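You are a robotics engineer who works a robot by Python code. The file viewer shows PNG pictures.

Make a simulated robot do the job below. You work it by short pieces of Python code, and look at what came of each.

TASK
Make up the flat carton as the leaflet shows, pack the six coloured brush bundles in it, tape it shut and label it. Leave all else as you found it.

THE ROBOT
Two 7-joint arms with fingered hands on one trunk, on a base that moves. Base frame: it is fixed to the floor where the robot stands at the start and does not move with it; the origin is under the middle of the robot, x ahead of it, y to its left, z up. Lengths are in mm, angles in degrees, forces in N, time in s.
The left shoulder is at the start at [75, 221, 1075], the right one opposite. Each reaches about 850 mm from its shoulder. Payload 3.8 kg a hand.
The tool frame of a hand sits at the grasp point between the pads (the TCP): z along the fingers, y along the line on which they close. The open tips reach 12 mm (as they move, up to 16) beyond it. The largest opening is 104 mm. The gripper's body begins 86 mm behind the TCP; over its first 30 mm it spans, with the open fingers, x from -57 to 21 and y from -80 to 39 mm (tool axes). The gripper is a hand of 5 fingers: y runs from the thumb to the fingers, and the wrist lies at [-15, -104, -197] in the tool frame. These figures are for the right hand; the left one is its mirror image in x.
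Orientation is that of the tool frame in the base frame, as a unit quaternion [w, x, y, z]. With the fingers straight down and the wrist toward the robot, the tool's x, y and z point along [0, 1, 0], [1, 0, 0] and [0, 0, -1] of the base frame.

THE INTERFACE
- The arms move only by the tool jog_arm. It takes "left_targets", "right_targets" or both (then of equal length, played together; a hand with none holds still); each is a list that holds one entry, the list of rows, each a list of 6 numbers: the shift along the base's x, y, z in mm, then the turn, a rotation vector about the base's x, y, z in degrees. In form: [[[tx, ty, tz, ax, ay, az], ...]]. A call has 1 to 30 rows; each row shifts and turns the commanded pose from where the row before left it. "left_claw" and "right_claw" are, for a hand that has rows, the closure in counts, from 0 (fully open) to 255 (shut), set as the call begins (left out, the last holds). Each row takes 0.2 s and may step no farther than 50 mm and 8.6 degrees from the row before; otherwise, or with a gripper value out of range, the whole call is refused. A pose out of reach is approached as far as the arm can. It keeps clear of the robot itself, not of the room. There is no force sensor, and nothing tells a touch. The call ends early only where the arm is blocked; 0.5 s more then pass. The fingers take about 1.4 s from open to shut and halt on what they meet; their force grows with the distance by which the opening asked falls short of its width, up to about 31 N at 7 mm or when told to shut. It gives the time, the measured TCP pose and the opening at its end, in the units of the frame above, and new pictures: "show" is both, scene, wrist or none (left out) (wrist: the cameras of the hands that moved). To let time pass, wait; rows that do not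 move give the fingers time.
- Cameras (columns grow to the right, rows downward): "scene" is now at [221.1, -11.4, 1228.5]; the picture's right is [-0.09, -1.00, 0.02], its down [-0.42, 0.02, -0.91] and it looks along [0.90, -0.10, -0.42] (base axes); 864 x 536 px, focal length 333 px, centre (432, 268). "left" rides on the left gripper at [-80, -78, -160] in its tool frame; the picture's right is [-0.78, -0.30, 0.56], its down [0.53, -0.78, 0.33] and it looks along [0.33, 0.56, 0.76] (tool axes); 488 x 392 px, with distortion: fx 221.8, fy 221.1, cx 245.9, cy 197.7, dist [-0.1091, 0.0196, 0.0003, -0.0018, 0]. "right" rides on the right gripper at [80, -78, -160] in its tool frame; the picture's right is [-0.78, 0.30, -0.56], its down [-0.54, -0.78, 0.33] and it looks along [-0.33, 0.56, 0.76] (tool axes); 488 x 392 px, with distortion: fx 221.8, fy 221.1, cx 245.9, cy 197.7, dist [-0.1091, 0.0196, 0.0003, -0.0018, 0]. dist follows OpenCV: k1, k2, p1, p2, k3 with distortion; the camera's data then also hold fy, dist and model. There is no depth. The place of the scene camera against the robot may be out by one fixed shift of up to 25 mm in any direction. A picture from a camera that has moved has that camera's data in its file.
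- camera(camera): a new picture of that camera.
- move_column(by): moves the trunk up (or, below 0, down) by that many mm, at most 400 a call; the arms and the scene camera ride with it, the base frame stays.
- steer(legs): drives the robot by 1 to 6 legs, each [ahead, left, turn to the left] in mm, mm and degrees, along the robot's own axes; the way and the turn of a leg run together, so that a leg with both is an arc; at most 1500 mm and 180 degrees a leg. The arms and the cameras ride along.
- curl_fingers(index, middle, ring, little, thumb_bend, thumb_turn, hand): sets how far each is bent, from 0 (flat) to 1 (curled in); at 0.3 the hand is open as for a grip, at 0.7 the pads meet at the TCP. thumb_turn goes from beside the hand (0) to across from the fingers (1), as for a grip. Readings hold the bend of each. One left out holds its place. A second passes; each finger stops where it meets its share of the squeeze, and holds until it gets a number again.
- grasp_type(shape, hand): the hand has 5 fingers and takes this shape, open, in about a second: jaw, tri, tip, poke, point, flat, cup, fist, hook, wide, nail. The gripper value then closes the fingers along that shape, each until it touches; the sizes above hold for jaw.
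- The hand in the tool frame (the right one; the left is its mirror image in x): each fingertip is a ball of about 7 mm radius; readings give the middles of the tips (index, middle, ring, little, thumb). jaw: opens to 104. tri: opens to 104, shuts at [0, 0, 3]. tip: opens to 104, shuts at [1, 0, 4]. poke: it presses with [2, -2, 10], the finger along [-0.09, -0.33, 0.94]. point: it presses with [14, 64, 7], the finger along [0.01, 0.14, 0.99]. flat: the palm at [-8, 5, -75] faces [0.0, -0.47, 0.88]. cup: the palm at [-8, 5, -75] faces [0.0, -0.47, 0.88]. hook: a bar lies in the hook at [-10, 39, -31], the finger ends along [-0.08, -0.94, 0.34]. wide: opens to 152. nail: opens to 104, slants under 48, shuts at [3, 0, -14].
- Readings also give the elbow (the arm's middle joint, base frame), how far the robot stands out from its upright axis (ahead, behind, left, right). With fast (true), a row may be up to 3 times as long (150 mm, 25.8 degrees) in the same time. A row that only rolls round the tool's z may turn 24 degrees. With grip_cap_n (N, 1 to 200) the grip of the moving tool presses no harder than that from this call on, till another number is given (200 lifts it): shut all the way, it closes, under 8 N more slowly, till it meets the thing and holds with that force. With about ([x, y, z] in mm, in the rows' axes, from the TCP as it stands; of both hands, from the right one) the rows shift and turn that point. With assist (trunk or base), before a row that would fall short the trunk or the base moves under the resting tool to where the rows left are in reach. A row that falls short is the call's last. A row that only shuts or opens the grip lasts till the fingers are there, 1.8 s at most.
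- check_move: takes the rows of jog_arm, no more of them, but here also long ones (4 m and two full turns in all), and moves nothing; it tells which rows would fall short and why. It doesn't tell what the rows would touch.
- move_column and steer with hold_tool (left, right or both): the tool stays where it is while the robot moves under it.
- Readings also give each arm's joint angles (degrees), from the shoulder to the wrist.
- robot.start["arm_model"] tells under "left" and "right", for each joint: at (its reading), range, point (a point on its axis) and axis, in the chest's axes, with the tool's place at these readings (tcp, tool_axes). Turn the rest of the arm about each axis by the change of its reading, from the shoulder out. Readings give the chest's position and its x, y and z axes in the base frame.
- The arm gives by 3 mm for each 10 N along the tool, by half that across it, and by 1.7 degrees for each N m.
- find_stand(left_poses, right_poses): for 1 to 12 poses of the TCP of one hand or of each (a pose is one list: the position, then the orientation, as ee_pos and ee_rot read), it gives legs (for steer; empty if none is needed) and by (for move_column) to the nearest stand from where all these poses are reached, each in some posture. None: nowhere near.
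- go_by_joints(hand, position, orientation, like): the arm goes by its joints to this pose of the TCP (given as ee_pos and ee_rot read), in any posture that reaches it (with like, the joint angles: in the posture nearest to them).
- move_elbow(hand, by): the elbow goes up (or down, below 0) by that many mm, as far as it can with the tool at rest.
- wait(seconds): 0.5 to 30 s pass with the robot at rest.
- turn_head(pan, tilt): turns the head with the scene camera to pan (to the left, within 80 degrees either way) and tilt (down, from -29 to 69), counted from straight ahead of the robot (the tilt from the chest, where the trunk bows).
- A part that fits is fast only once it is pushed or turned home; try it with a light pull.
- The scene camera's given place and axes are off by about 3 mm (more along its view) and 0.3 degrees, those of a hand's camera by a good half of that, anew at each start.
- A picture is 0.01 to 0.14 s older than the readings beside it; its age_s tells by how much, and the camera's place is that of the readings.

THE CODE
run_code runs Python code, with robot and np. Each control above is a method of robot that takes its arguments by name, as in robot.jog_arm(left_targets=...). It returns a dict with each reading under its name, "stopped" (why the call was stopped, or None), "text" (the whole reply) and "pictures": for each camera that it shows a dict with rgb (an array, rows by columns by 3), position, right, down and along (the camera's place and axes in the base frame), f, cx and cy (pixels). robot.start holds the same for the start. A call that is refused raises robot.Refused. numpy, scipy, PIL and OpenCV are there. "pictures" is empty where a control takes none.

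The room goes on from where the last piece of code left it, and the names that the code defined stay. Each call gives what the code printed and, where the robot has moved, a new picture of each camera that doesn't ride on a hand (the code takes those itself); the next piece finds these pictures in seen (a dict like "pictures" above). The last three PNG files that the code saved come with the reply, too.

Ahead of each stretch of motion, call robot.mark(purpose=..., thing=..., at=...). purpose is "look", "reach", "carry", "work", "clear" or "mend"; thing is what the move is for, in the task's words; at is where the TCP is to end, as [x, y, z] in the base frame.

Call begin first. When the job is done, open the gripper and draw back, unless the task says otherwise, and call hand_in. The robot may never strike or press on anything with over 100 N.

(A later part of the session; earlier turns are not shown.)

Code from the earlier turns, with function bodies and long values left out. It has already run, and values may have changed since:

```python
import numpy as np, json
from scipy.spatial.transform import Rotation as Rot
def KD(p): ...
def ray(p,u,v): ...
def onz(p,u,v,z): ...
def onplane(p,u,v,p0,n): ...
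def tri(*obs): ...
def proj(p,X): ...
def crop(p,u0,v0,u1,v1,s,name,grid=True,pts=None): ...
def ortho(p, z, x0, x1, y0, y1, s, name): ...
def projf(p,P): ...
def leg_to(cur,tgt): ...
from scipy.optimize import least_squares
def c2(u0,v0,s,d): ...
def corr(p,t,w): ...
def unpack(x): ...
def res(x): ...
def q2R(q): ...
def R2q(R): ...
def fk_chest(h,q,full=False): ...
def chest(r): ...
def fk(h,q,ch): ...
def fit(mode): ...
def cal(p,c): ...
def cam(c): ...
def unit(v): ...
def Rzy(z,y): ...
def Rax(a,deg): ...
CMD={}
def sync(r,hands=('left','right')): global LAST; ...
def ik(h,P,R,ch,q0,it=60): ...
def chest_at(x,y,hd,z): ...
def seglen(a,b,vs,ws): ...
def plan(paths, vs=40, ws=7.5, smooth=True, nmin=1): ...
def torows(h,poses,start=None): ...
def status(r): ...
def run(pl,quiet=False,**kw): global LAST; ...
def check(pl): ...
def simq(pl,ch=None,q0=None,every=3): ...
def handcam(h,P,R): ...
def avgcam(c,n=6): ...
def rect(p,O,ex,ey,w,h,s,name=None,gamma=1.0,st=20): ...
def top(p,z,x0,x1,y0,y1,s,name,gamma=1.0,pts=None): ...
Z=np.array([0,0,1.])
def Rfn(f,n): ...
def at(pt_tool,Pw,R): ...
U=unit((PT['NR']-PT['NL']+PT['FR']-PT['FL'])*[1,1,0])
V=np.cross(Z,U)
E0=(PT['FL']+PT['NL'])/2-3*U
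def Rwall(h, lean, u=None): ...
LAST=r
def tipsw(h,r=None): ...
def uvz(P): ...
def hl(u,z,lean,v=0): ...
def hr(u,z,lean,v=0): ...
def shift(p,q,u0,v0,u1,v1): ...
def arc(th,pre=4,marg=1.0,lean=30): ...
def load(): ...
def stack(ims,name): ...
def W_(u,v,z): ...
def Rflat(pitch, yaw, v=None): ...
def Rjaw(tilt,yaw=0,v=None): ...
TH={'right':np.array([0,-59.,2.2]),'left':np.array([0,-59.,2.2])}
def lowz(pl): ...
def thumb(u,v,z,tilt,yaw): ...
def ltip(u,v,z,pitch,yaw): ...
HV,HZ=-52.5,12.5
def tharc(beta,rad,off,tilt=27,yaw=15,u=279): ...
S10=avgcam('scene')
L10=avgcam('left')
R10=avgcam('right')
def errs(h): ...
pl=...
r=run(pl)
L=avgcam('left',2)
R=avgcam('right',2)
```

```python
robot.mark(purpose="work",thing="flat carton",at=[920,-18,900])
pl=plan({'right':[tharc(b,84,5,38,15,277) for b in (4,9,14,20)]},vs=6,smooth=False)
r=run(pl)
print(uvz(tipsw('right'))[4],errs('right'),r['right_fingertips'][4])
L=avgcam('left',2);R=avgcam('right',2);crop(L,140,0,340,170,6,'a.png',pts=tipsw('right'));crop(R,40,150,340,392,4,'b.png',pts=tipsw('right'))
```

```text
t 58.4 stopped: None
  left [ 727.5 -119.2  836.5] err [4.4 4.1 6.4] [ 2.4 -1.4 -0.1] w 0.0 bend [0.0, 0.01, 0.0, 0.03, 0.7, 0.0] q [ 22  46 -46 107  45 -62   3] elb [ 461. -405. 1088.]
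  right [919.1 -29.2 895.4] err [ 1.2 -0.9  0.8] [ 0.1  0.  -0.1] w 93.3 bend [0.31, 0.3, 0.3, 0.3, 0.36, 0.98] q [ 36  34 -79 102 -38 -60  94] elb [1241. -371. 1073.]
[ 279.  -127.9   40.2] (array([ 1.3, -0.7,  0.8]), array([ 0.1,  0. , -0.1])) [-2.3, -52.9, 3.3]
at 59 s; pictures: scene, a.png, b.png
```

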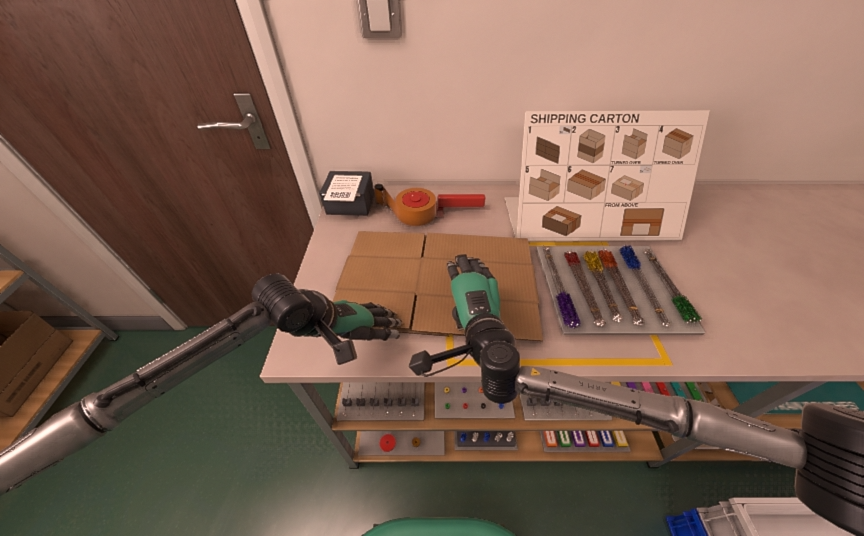

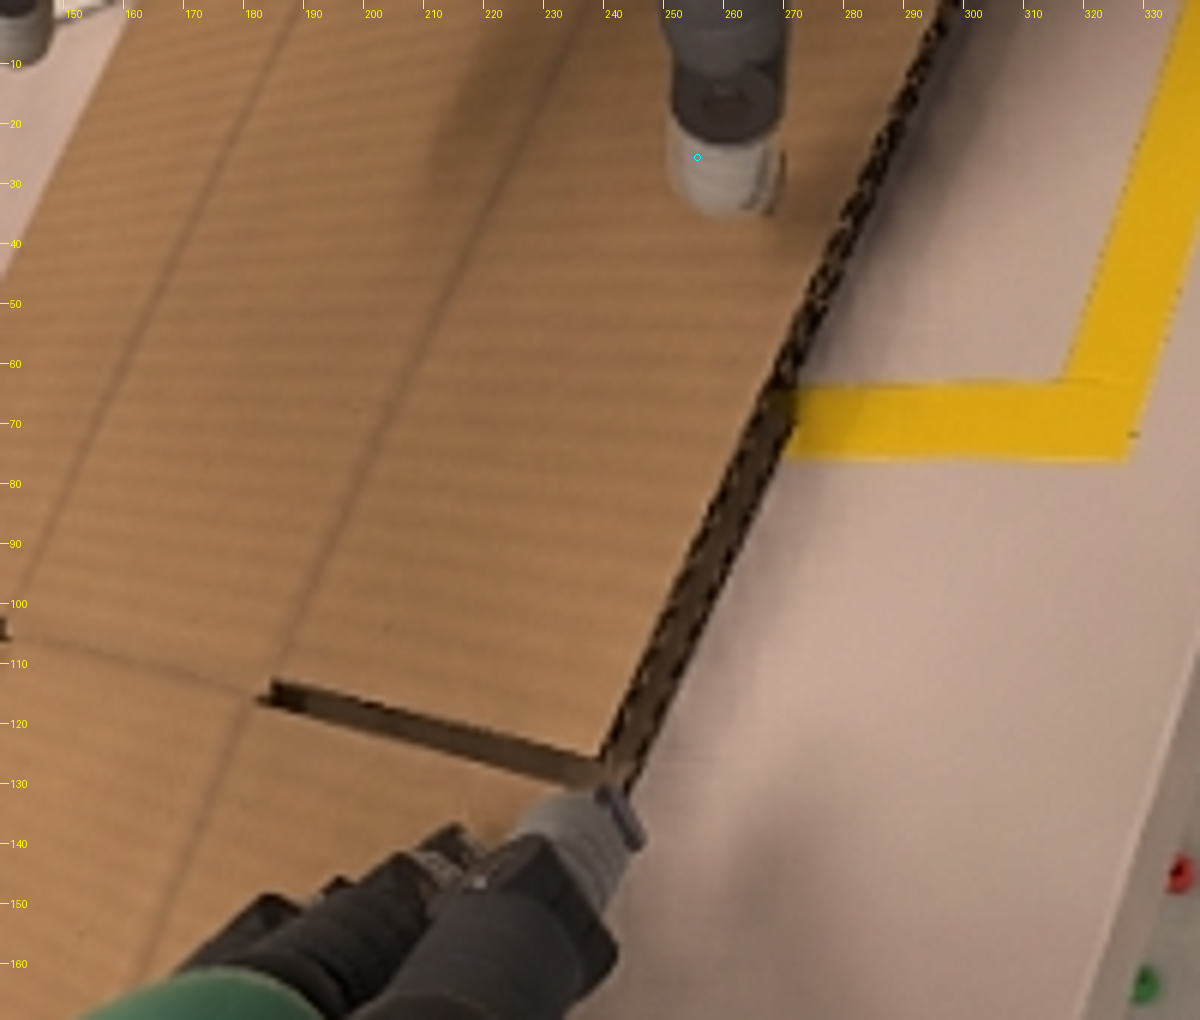

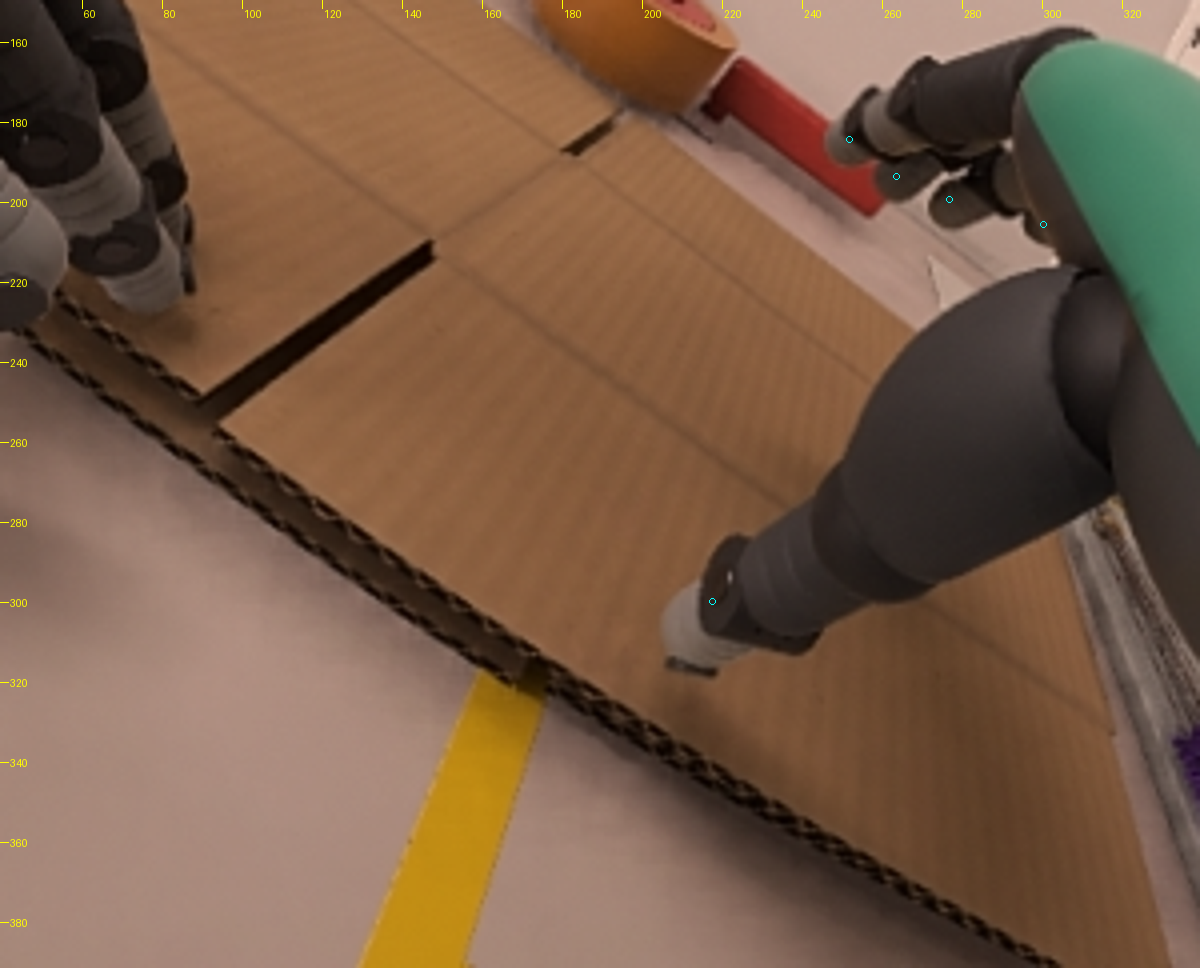

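```python
S11=avgcam('scene',3);L11=avgcam('left',3);R11=avgcam('right',3)
X,e=tri((R11,94.5,255),(L11,239,126));print('T2c',uvz(X),e)
X,e=tri((R11,148,211.5),(L11,184.5,114));print('nsi',uvz(X),e)
print('B1c',uvz(onz(R11,167.5,321.5,821)),uvz(onz(L11,272.3,69,821)))
print('edge',uvz(onz(R11,300,389,833.5)),uvz(onz(R11,200,329.5,834)),uvz(onz(L11,294,0,834)))
crop(S11,320,220,560,360,6,'c.png')
crop(R11,70,230,200,340,10,'a.png')
```

```text
T2c [[ 186.1 -139.4   13.4]] [1.5, 1.5]
nsi [[180.5 -54.9  16.9]] [1.4, 1.4]
B1c [[ 260.1 -135.6    1. ]] [[ 260.2 -137.9    1. ]]
edge [[ 390.  -132.4   13.5]] [[ 283.1 -136.1   14. ]] [[ 337.5 -133.3   14. ]]
at 59 s; pictures: c.png, a.png
```

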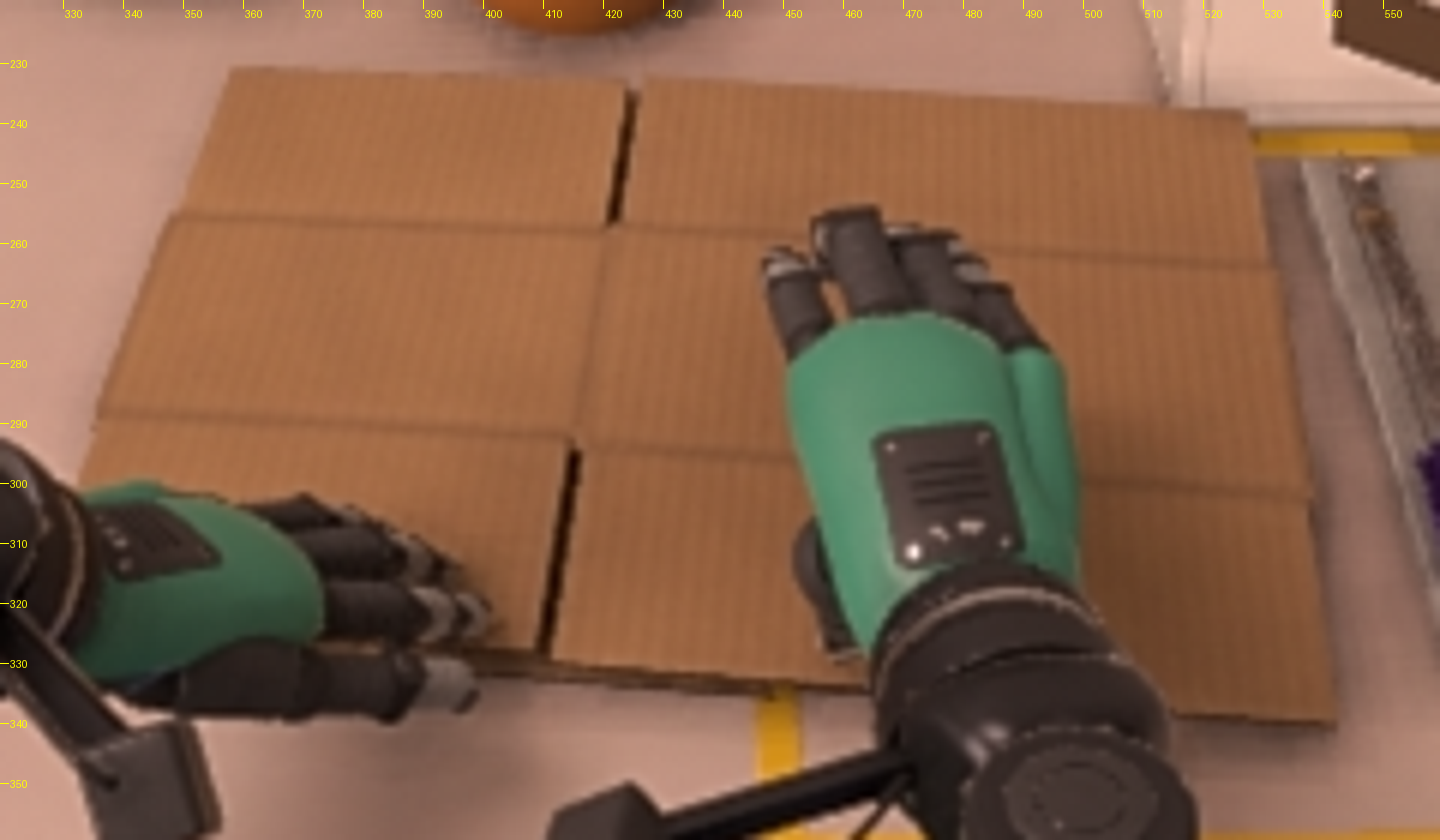

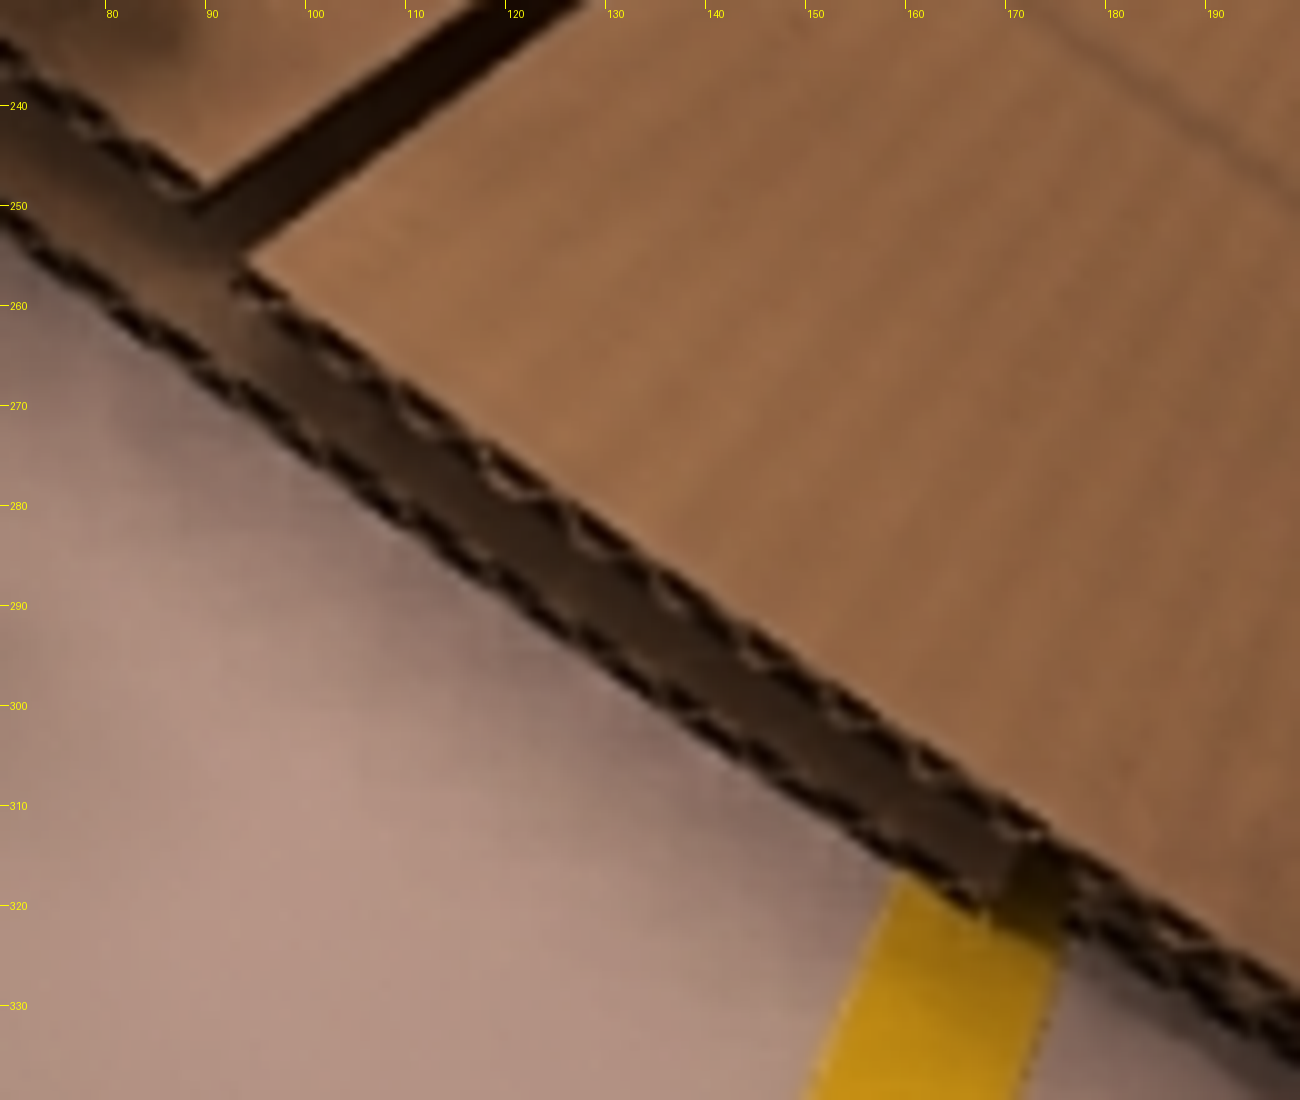

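```python
robot.mark(purpose="work",thing="flat carton",at=[723,-220,832])
PL,RL=CMD['left']
pl=plan({'left':[(PL+[0,-45,1],RL),(PL+[0,-100,1],RL)],'right':[thumb(290,-200,50,45,10),thumb(300,-275,25,58,5)]},vs=22)
c=check(pl)
if 'fall short' not in c['text']:
    r=run(pl)
    print(uvz(tipsw('left'))[1])
    S12=avgcam('scene',3);L12=avgcam('left',3);R12=avgcam('right',3)
    crop(S12,290,230,590,420,5,'a.png');crop(R12,0,100,400,392,3.5,'b.png');crop(L12,100,0,400,200,4,'c.png')
```

```text
8 rows; every row is in reach
left fingertips at the last pose, as now bent (base frame): [[800.0, -158.0, 832.0], [787.0, -138.0, 825.0], [768.0, -128.0, 831.0], [737.0, -130.0, 846.0], [799.0, -202.0, 863.0]]
right fingertips at the last pose, as now bent (base frame): [[922.0, -155.0, 946.0], [939.0, -156.0, 945.0], [955.0, -159.0, 948.0], [969.0, -178.0, 955.0], [924.0, -218.0, 846.0]]
t 60.6 stopped: None
  left [ 725.9 -219.7  837.1] err [2.8 3.6 6. ] [ 2.3 -1.3  0.1] w 0.0 bend [0.0, 0.0, 0.0, 0.03, 0.7, 0.0] q [  8  58 -46 125  35 -58  16] elb [ 422. -459. 1110.]
  right [ 925.8 -187.7  898.3] err [ 0.5 -0.1  2.1] [0.2 0.2 0.1] w 100.7 bend [0.31, 0.3, 0.3, 0.3, 0.3, 0.97] q [ 19  33 -92 106 -78 -91 106] elb [1232. -440. 1033.]
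[ 156.6 -213.    15. ]
at 61 s; pictures: scene, a.png, b.png, c.png
```

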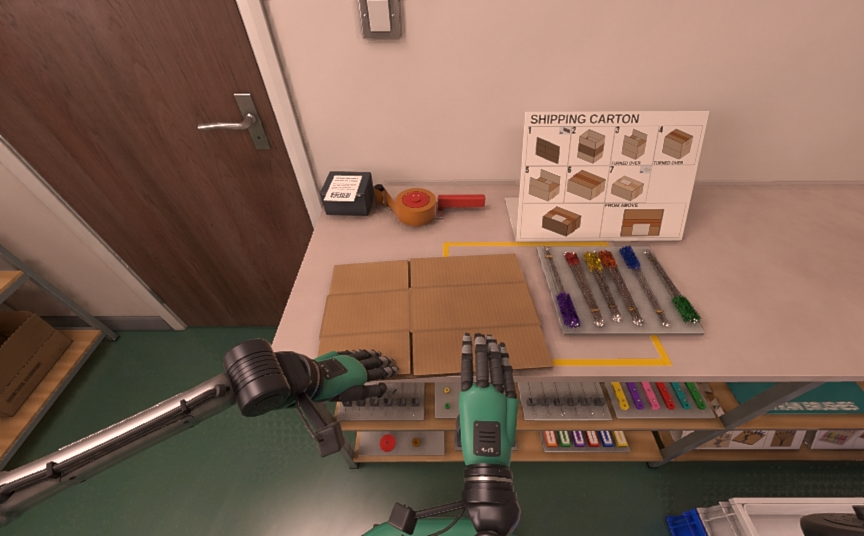

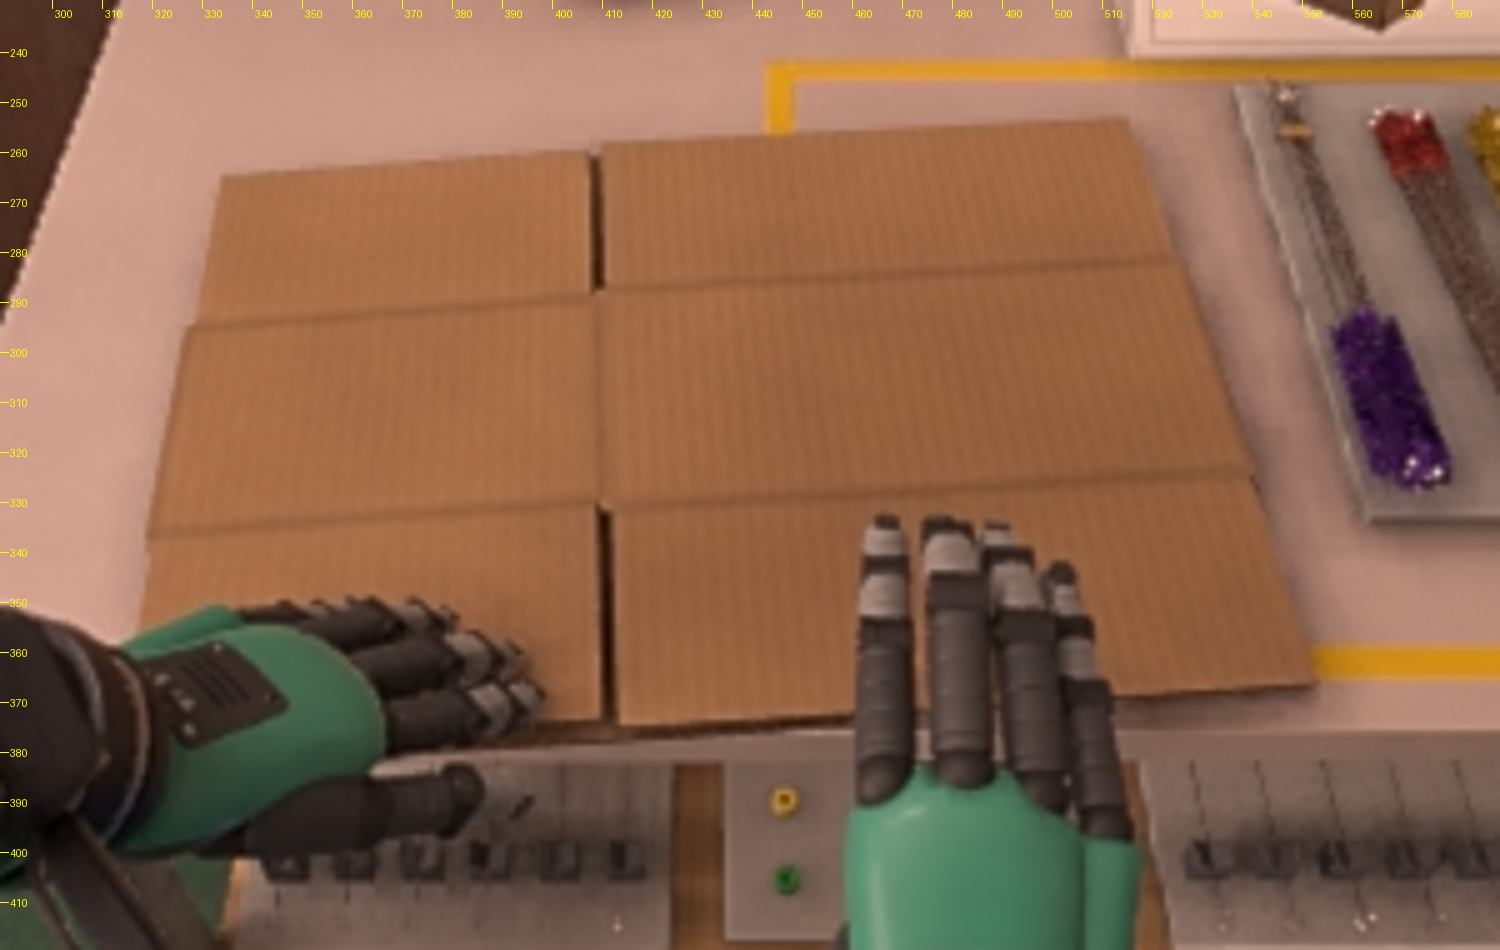

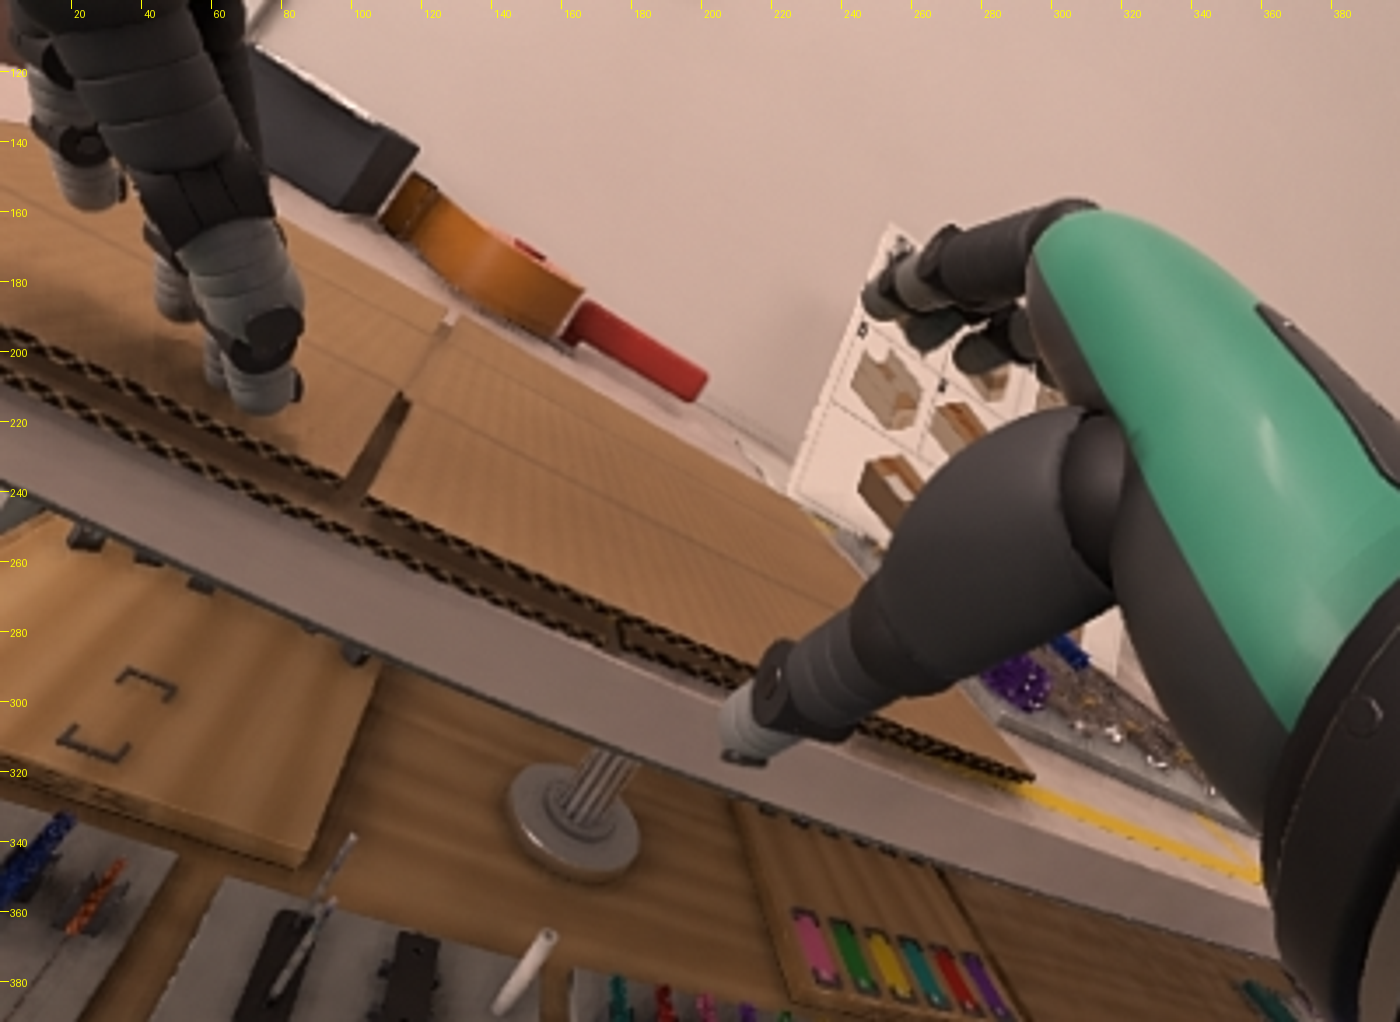

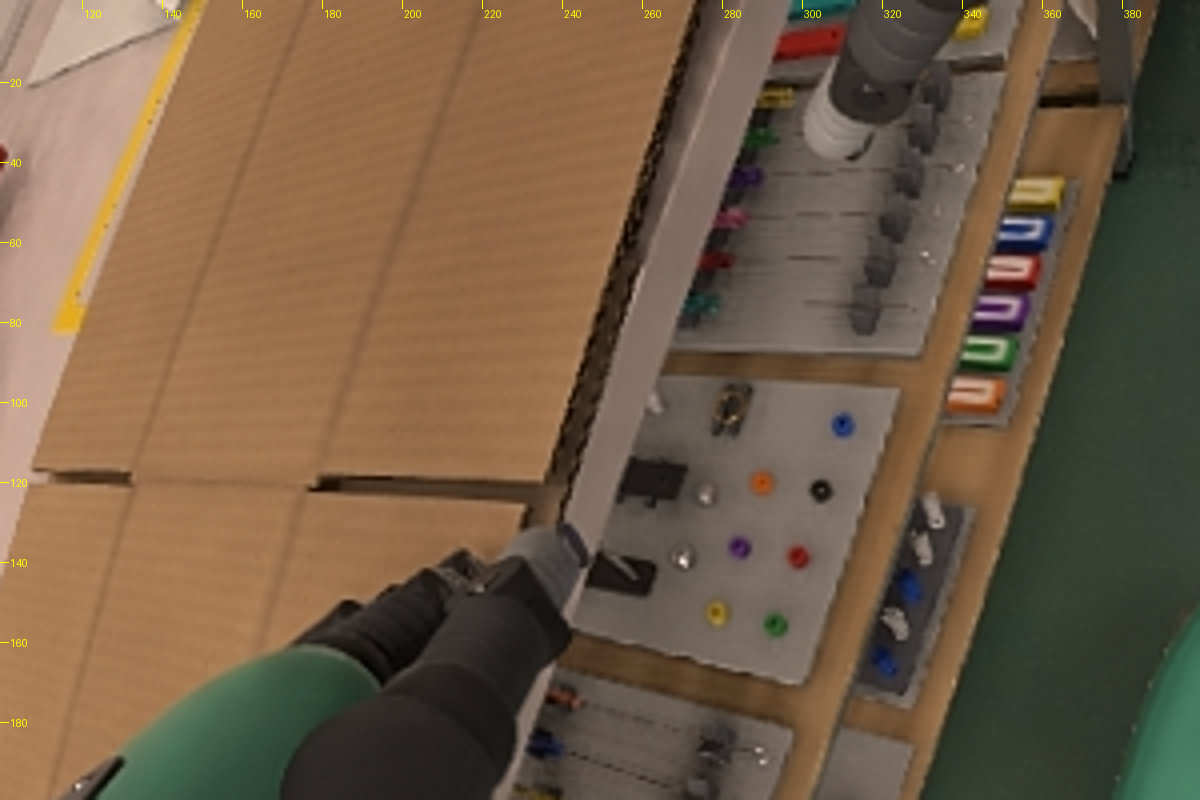

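```python
FLAT=dict(FL=(3,143,6),fso=(180,144,13),fsi=(180,56,13),nsi=(180,-56,13),T2c=(183,-146,13),T1c=(177,-143,13),NR=(437,-146,13),FR=(437,146,13),rnn=(440,-56,13),rfn=(440,56,13),lfn=(0,53,6),lnn=(0,-53,6))
def fitflat(obs):
    def f(x):
        R=Rot.from_euler('z',x[2],degrees=True);out=[]
        for p,n,uv in obs: out+=list(projf(p,(R.apply(FLAT[n])+[x[0],x[1],821])[None])[0]-uv)
        return out
    s=least_squares(f,[650,0,0]);print('fit',s.x,np.round(s.fun,1));return s.x
def setframe(x):
    global E0,U,V
    E0=np.array([x[0],x[1],821.]);U=Rax(Z,x[2]).apply([1,0,0]);V=np.cross(Z,U)
o=c2(290,230,5,dict(FL=(221,176),fsi=(597,291),nsi=(604,508),T2c=(619,725),T1c=(602,719),NR=(1320,686),FR=(1127,117),rnn=(1258,474),rfn=(1181,256),lfn=(185,325),lnn=(145,541)))
x=fitflat([(S12,n,np.array(uv)) for n,uv in o.items()]+[(R12,'T2c',np.array([104,241])),(R12,'NR',np.array([295,320])),(L12,'T2c',np.array([235.5,119]))])
setframe(x);ZT=821.
print(W_(280,-146,0),W_(437,-146,0),tipsw('left')[:3],onz(S12,450,376,821),onz(S12,560,375.5,821))
```

```text
fit [646.6 -20.5   2.4] [-0.6  0.1  0.2 -0.5  0.1  0.   0.1  0.   0.1 -0.1  0.2 -1.5  0.1 -0.2 -0.3 -1.1  0.3  0.2 -0.3  0.4 -0.2 -0.3 -0.3 -0.   1.7  1.6 -0.3  0.8]
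[ 932.5 -154.7  821. ] [1089.3 -148.1  821. ] [[ 801.6 -153.2  842.2]
 [ 791.3 -133.3  835. ]
 [ 769.  -122.8  841. ]] [ 901.2 -157.3  821. ] [1100.5 -162.   821. ]
at 61 s; pictures: none, as the robot has not moved
```

```python
YV=np.array([0,1.,0])
def thumbw(P,tilt,yaw): return at(TH['right'],np.array(P,float),Rjaw(tilt,yaw,YV))
pl=plan({'right':[thumbw([965,-150,862],45,0),thumbw([985,-92,850],36,0),thumbw([985,-92,835],36,0),thumbw([989,-122,835],38,-4),thumbw([989,-149,835],40,-8),thumbw([988,-152,856],42,-8)]},vs=[35,35,10,16,16,20],smooth=False)
c=check(pl);lowz(pl)
if 'fall short' not in c['text']:
    r=run(pl)
    S12=avgcam('scene',2);R12=avgcam('right',2)
    crop(S12,290,230,590,420,5,'a.png');crop(R12,0,100,400,392,3.5,'b.png')
```

```text
11 rows; every row is in reach
right fingertips at the last pose, as now bent (base frame): [[995.0, -65.0, 936.0], [1012.0, -67.0, 935.0], [1027.0, -71.0, 938.0], [1041.0, -88.0, 950.0], [989.0, -153.0, 857.0]]
right lowest tip z per row [31 37 38 32 24 14 14 14 14 17 35]
t 63.3 stopped: None
  left [ 727.1 -220.1  837.6] err [4.  3.2 6.5] [ 2.2 -1.4 -0.1] w 0.0 bend [0.0, 0.0, 0.0, 0.02, 0.7, 0.0] q [  8  58 -46 125  35 -58  16] elb [ 421. -458. 1112.]
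  right [ 994.3 -110.8  898.7] err [ 0.4 -0.8  1.6] [-0.1 -0.2  0.1] w 98.6 bend [0.31, 0.3, 0.3, 0.3, 0.07, 0.98] q [ 26  43 -82 115 -50 -80 101] elb [1277. -421. 1072.]
at 63 s; pictures: scene, a.png, b.png
```

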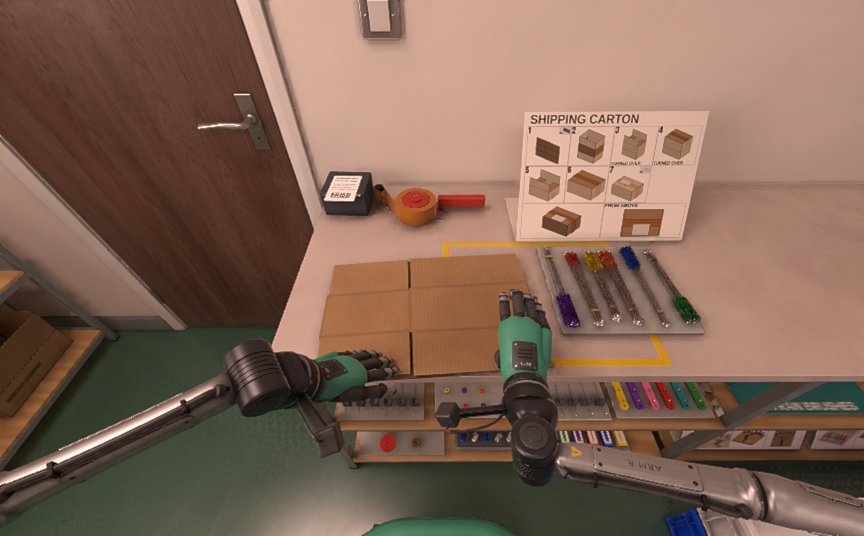

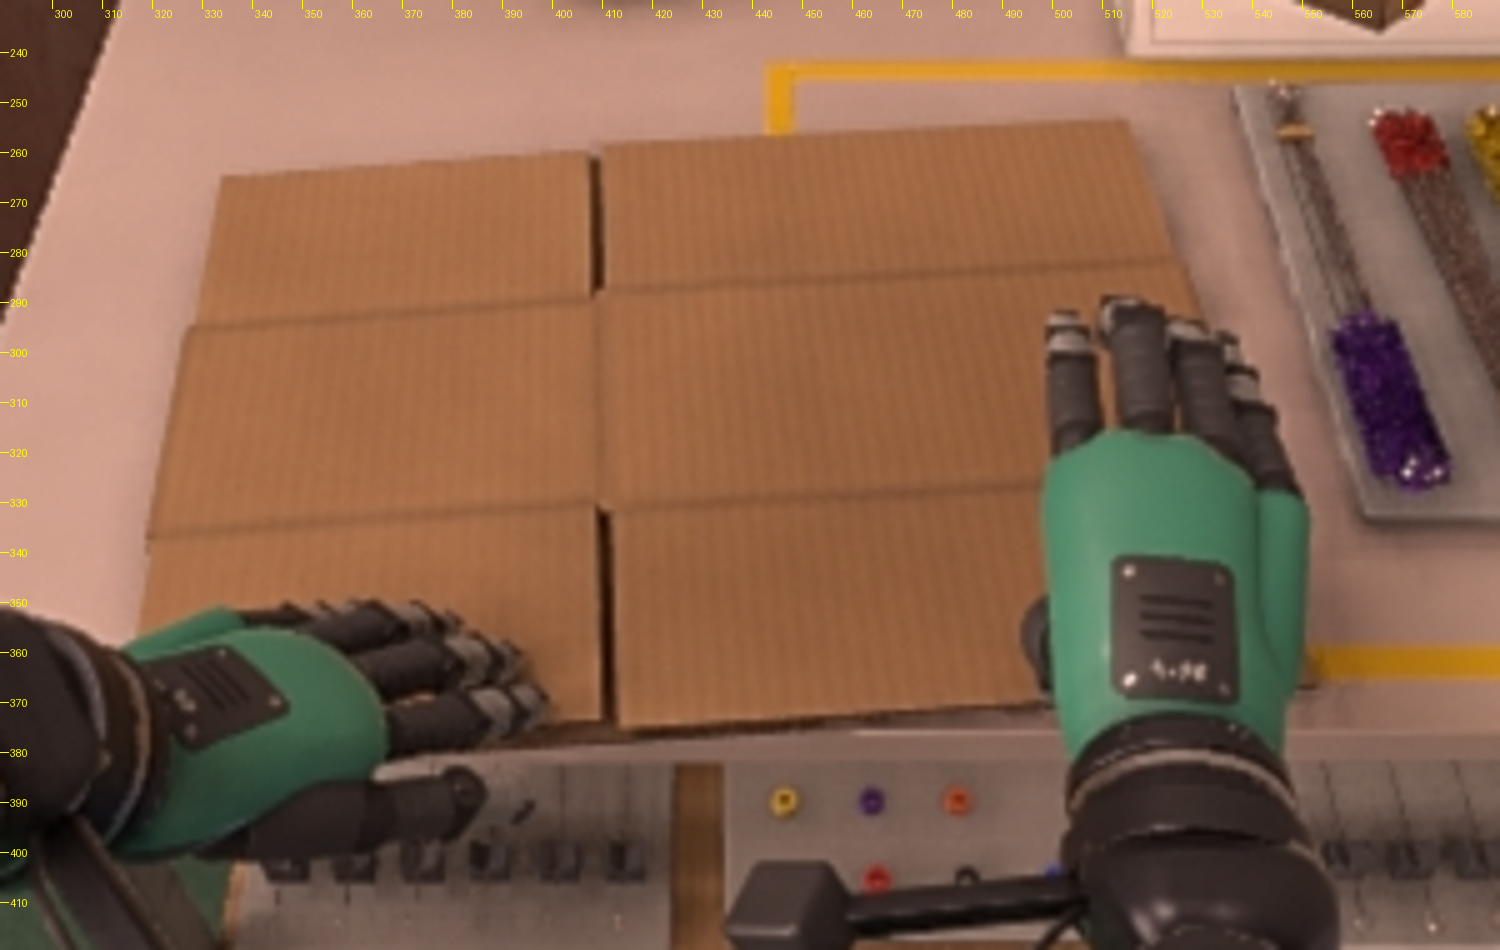

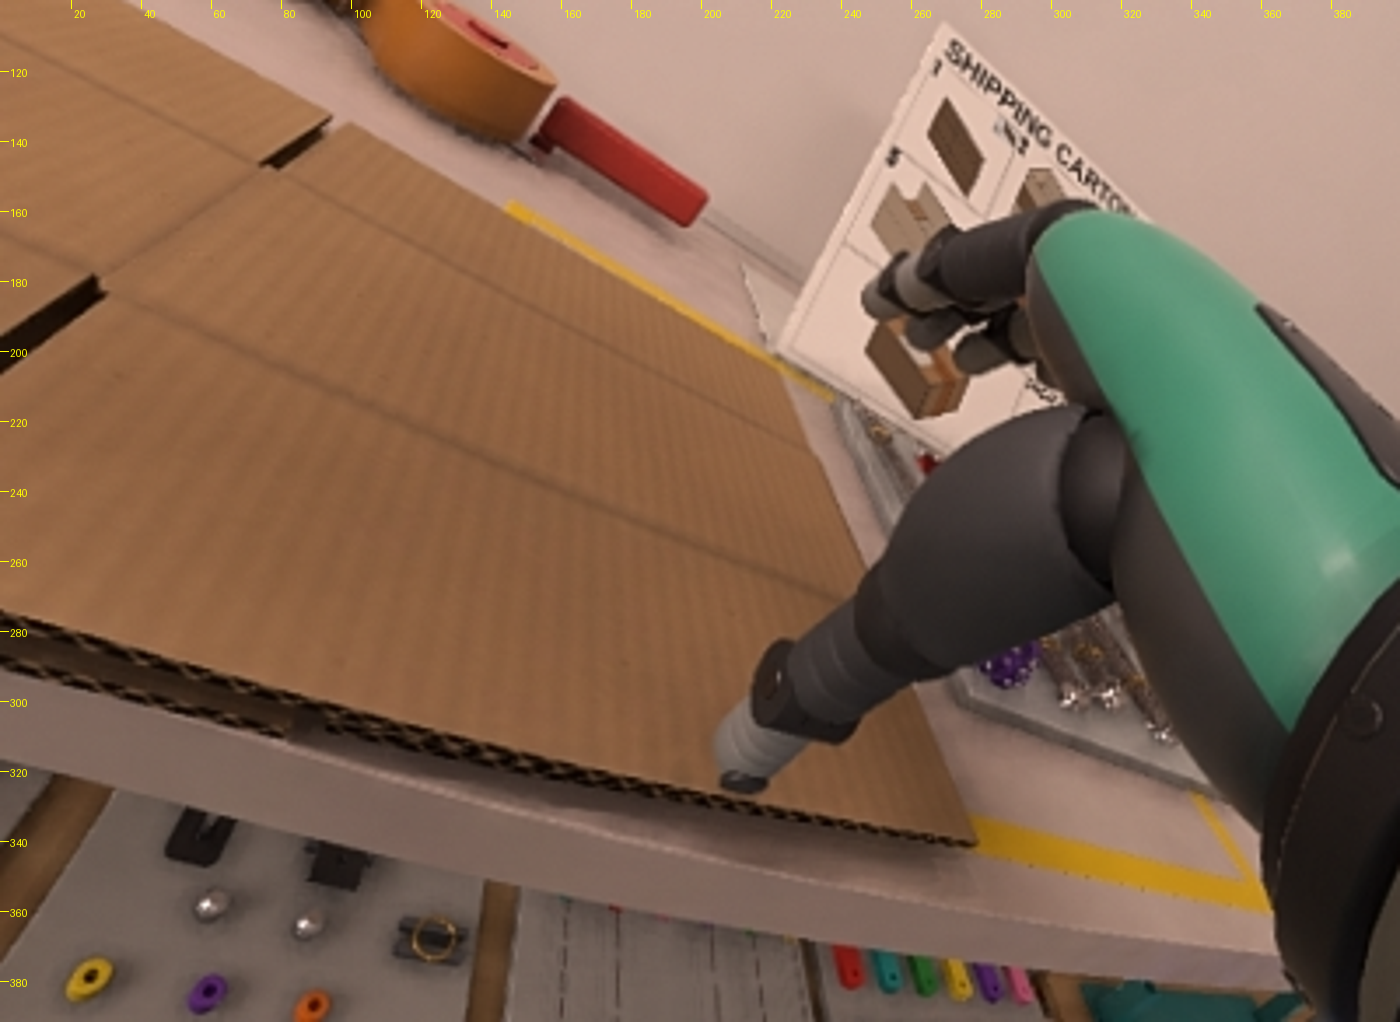

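```python
robot.mark(purpose="mend",thing="flat carton",at=[770,-115,832])
PL,RL=CMD['left']
pl=plan({'left':[(PL+[0,0,26],RL),ltip(222,-12,30,42,-57),ltip(222,-12,5,42,-57),ltip(222,-50,5,42,-57)],
 'right':[thumbw([975,-190,858],48,-5),thumbw([935,-235,835],62,0),thumbw([922,-238,815],66,0),thumbw([920,-236,808],68,0)]},vs=[20,35,12,16],smooth=False)
c=check(pl);lowz(pl)
if 'fall short' not in c['text']:
    r=run(pl)
    S12=avgcam('scene',2);R12=avgcam('right',2)
    crop(S12,290,230,590,420,5,'a.png');crop(R12,0,100,400,392,3.5,'b.png')
```

```text
11 rows; right hand would fall short: row 6, 7, 8, 9 (row 6: the arm would meet the robot's body; short by 12.0 mm and 2.0 degrees; the last pose is in reach with the trunk moved by -150.0 mm; with assist the robot looks for a place from which the rows are in reach)
left fingertips at the last pose, as now bent (base frame): [[879.0, -85.0, 834.0], [871.0, -62.0, 826.0], [854.0, -49.0, 833.0], [823.0, -43.0, 848.0], [867.0, -127.0, 865.0]]
right fingertips at the last pose, as now bent (base frame): [[914.0, -193.0, 919.0], [931.0, -192.0, 918.0], [947.0, -194.0, 920.0], [963.0, -213.0, 925.0], [920.0, -240.0, 806.0]]
left lowest tip z per row [14 25 29 29 29 30 24 12  5  5  5]
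right lowest tip z per row [ 34  35  31  25  19  14   6  -3 -10 -13 -16]
at 63 s; pictures: scene
```

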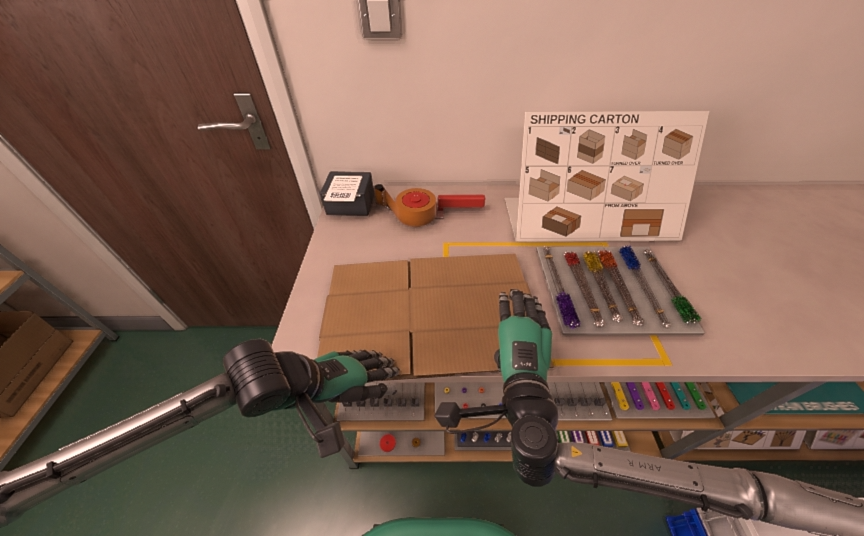

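```python
for tilt,yaw,y in [(62,25,-222),(66,35,-222),(66,45,-222),(58,15,-222)]:
    pl=plan({'right':[thumbw([975,-190,858],48,yaw/3),thumbw([935,y,835],tilt-4,yaw),thumbw([922,y,810],tilt,yaw),thumbw([920,-180,812],tilt,yaw)]})
    print(tilt,yaw);check(pl)
```

```text
62 25
7 rows; every row is in reach
right fingertips at the last pose, as now bent (base frame): [[892.0, -134.0, 917.0], [907.0, -126.0, 917.0], [922.0, -121.0, 919.0], [944.0, -130.0, 925.0], [922.0, -184.0, 810.0]]
66 35
9 rows; every row is in reach
right fingertips at the last pose, as now bent (base frame): [[888.0, -145.0, 921.0], [901.0, -135.0, 920.0], [916.0, -128.0, 922.0], [940.0, -134.0, 927.0], [923.0, -184.0, 810.0]]
66 45
10 rows; every row is in reach
right fingertips at the last pose, as now bent (base frame): [[882.0, -152.0, 921.0], [894.0, -139.0, 920.0], [907.0, -129.0, 922.0], [931.0, -131.0, 927.0], [923.0, -184.0, 810.0]]
58 15
6 rows; right hand would fall short: row 5 (row 5: the arm would meet the robot's body; short by 7.0 mm and 1.0 degrees; another posture of the arm reaches the last pose; with assist the robot looks for a place from which the rows are in reach)
right fingertips at the last pose, as now bent (base frame): [[898.0, -122.0, 913.0], [915.0, -117.0, 913.0], [931.0, -115.0, 915.0], [951.0, -128.0, 923.0], [921.0, -185.0, 811.0]]
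at 63 s; pictures: scene
```

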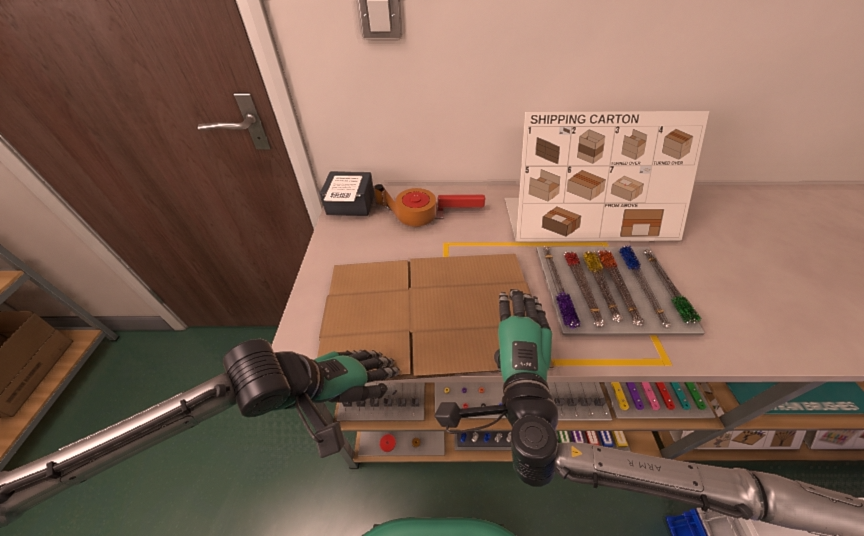

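```python
pl=plan({'left':[(PL+[0,0,26],RL),ltip(222,-12,30,42,-57),ltip(222,-12,5,42,-57),ltip(222,-50,5,42,-57)],
 'right':[thumbw([975,-190,858],48,8),thumbw([940,-222,838],60,28),thumbw([928,-224,820],63,28),thumbw([922,-222,808],64,28)]},vs=[20,35,12,16],smooth=False)
c=check(pl)
if 'fall short' not in c['text']:
    r=run(pl)
    S12=avgcam('scene',2);R12=avgcam('right',2)
    crop(S12,290,230,590,420,5,'a.png');crop(R12,0,100,400,392,3.5,'b.png')
```

```text
12 rows; every row is in reach
left fingertips at the last pose, as now bent (base frame): [[878.0, -85.0, 834.0], [871.0, -62.0, 826.0], [853.0, -49.0, 833.0], [823.0, -43.0, 848.0], [867.0, -127.0, 865.0]]
right fingertips at the last pose, as now bent (base frame): [[893.0, -180.0, 915.0], [908.0, -172.0, 915.0], [923.0, -166.0, 917.0], [946.0, -175.0, 922.0], [924.0, -226.0, 806.0]]
t 66.2 stopped: None
  left [ 791.2 -130.8  838.4] err [2.7 0.9 5.3] [ 1.1 -0.8  0.2] w 96.3 bend [0.01, 0.0, 0.0, 0.02, 0.7, 0.0] q [ 27  38 -51 104  45 -67  -5] elb [ 499. -381. 1072.]
  right [ 911.7 -202.9  865.5] err [ 0.9 -2.   3.5] [-0.3  0.1  0.1] w 99.4 bend [0.31, 0.3, 0.3, 0.3, 0.31, 0.97] q [  25   44  -99   99 -100  -69  134] elb [1282. -437. 1069.]
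at 66 s; pictures: scene, a.png, b.png
```

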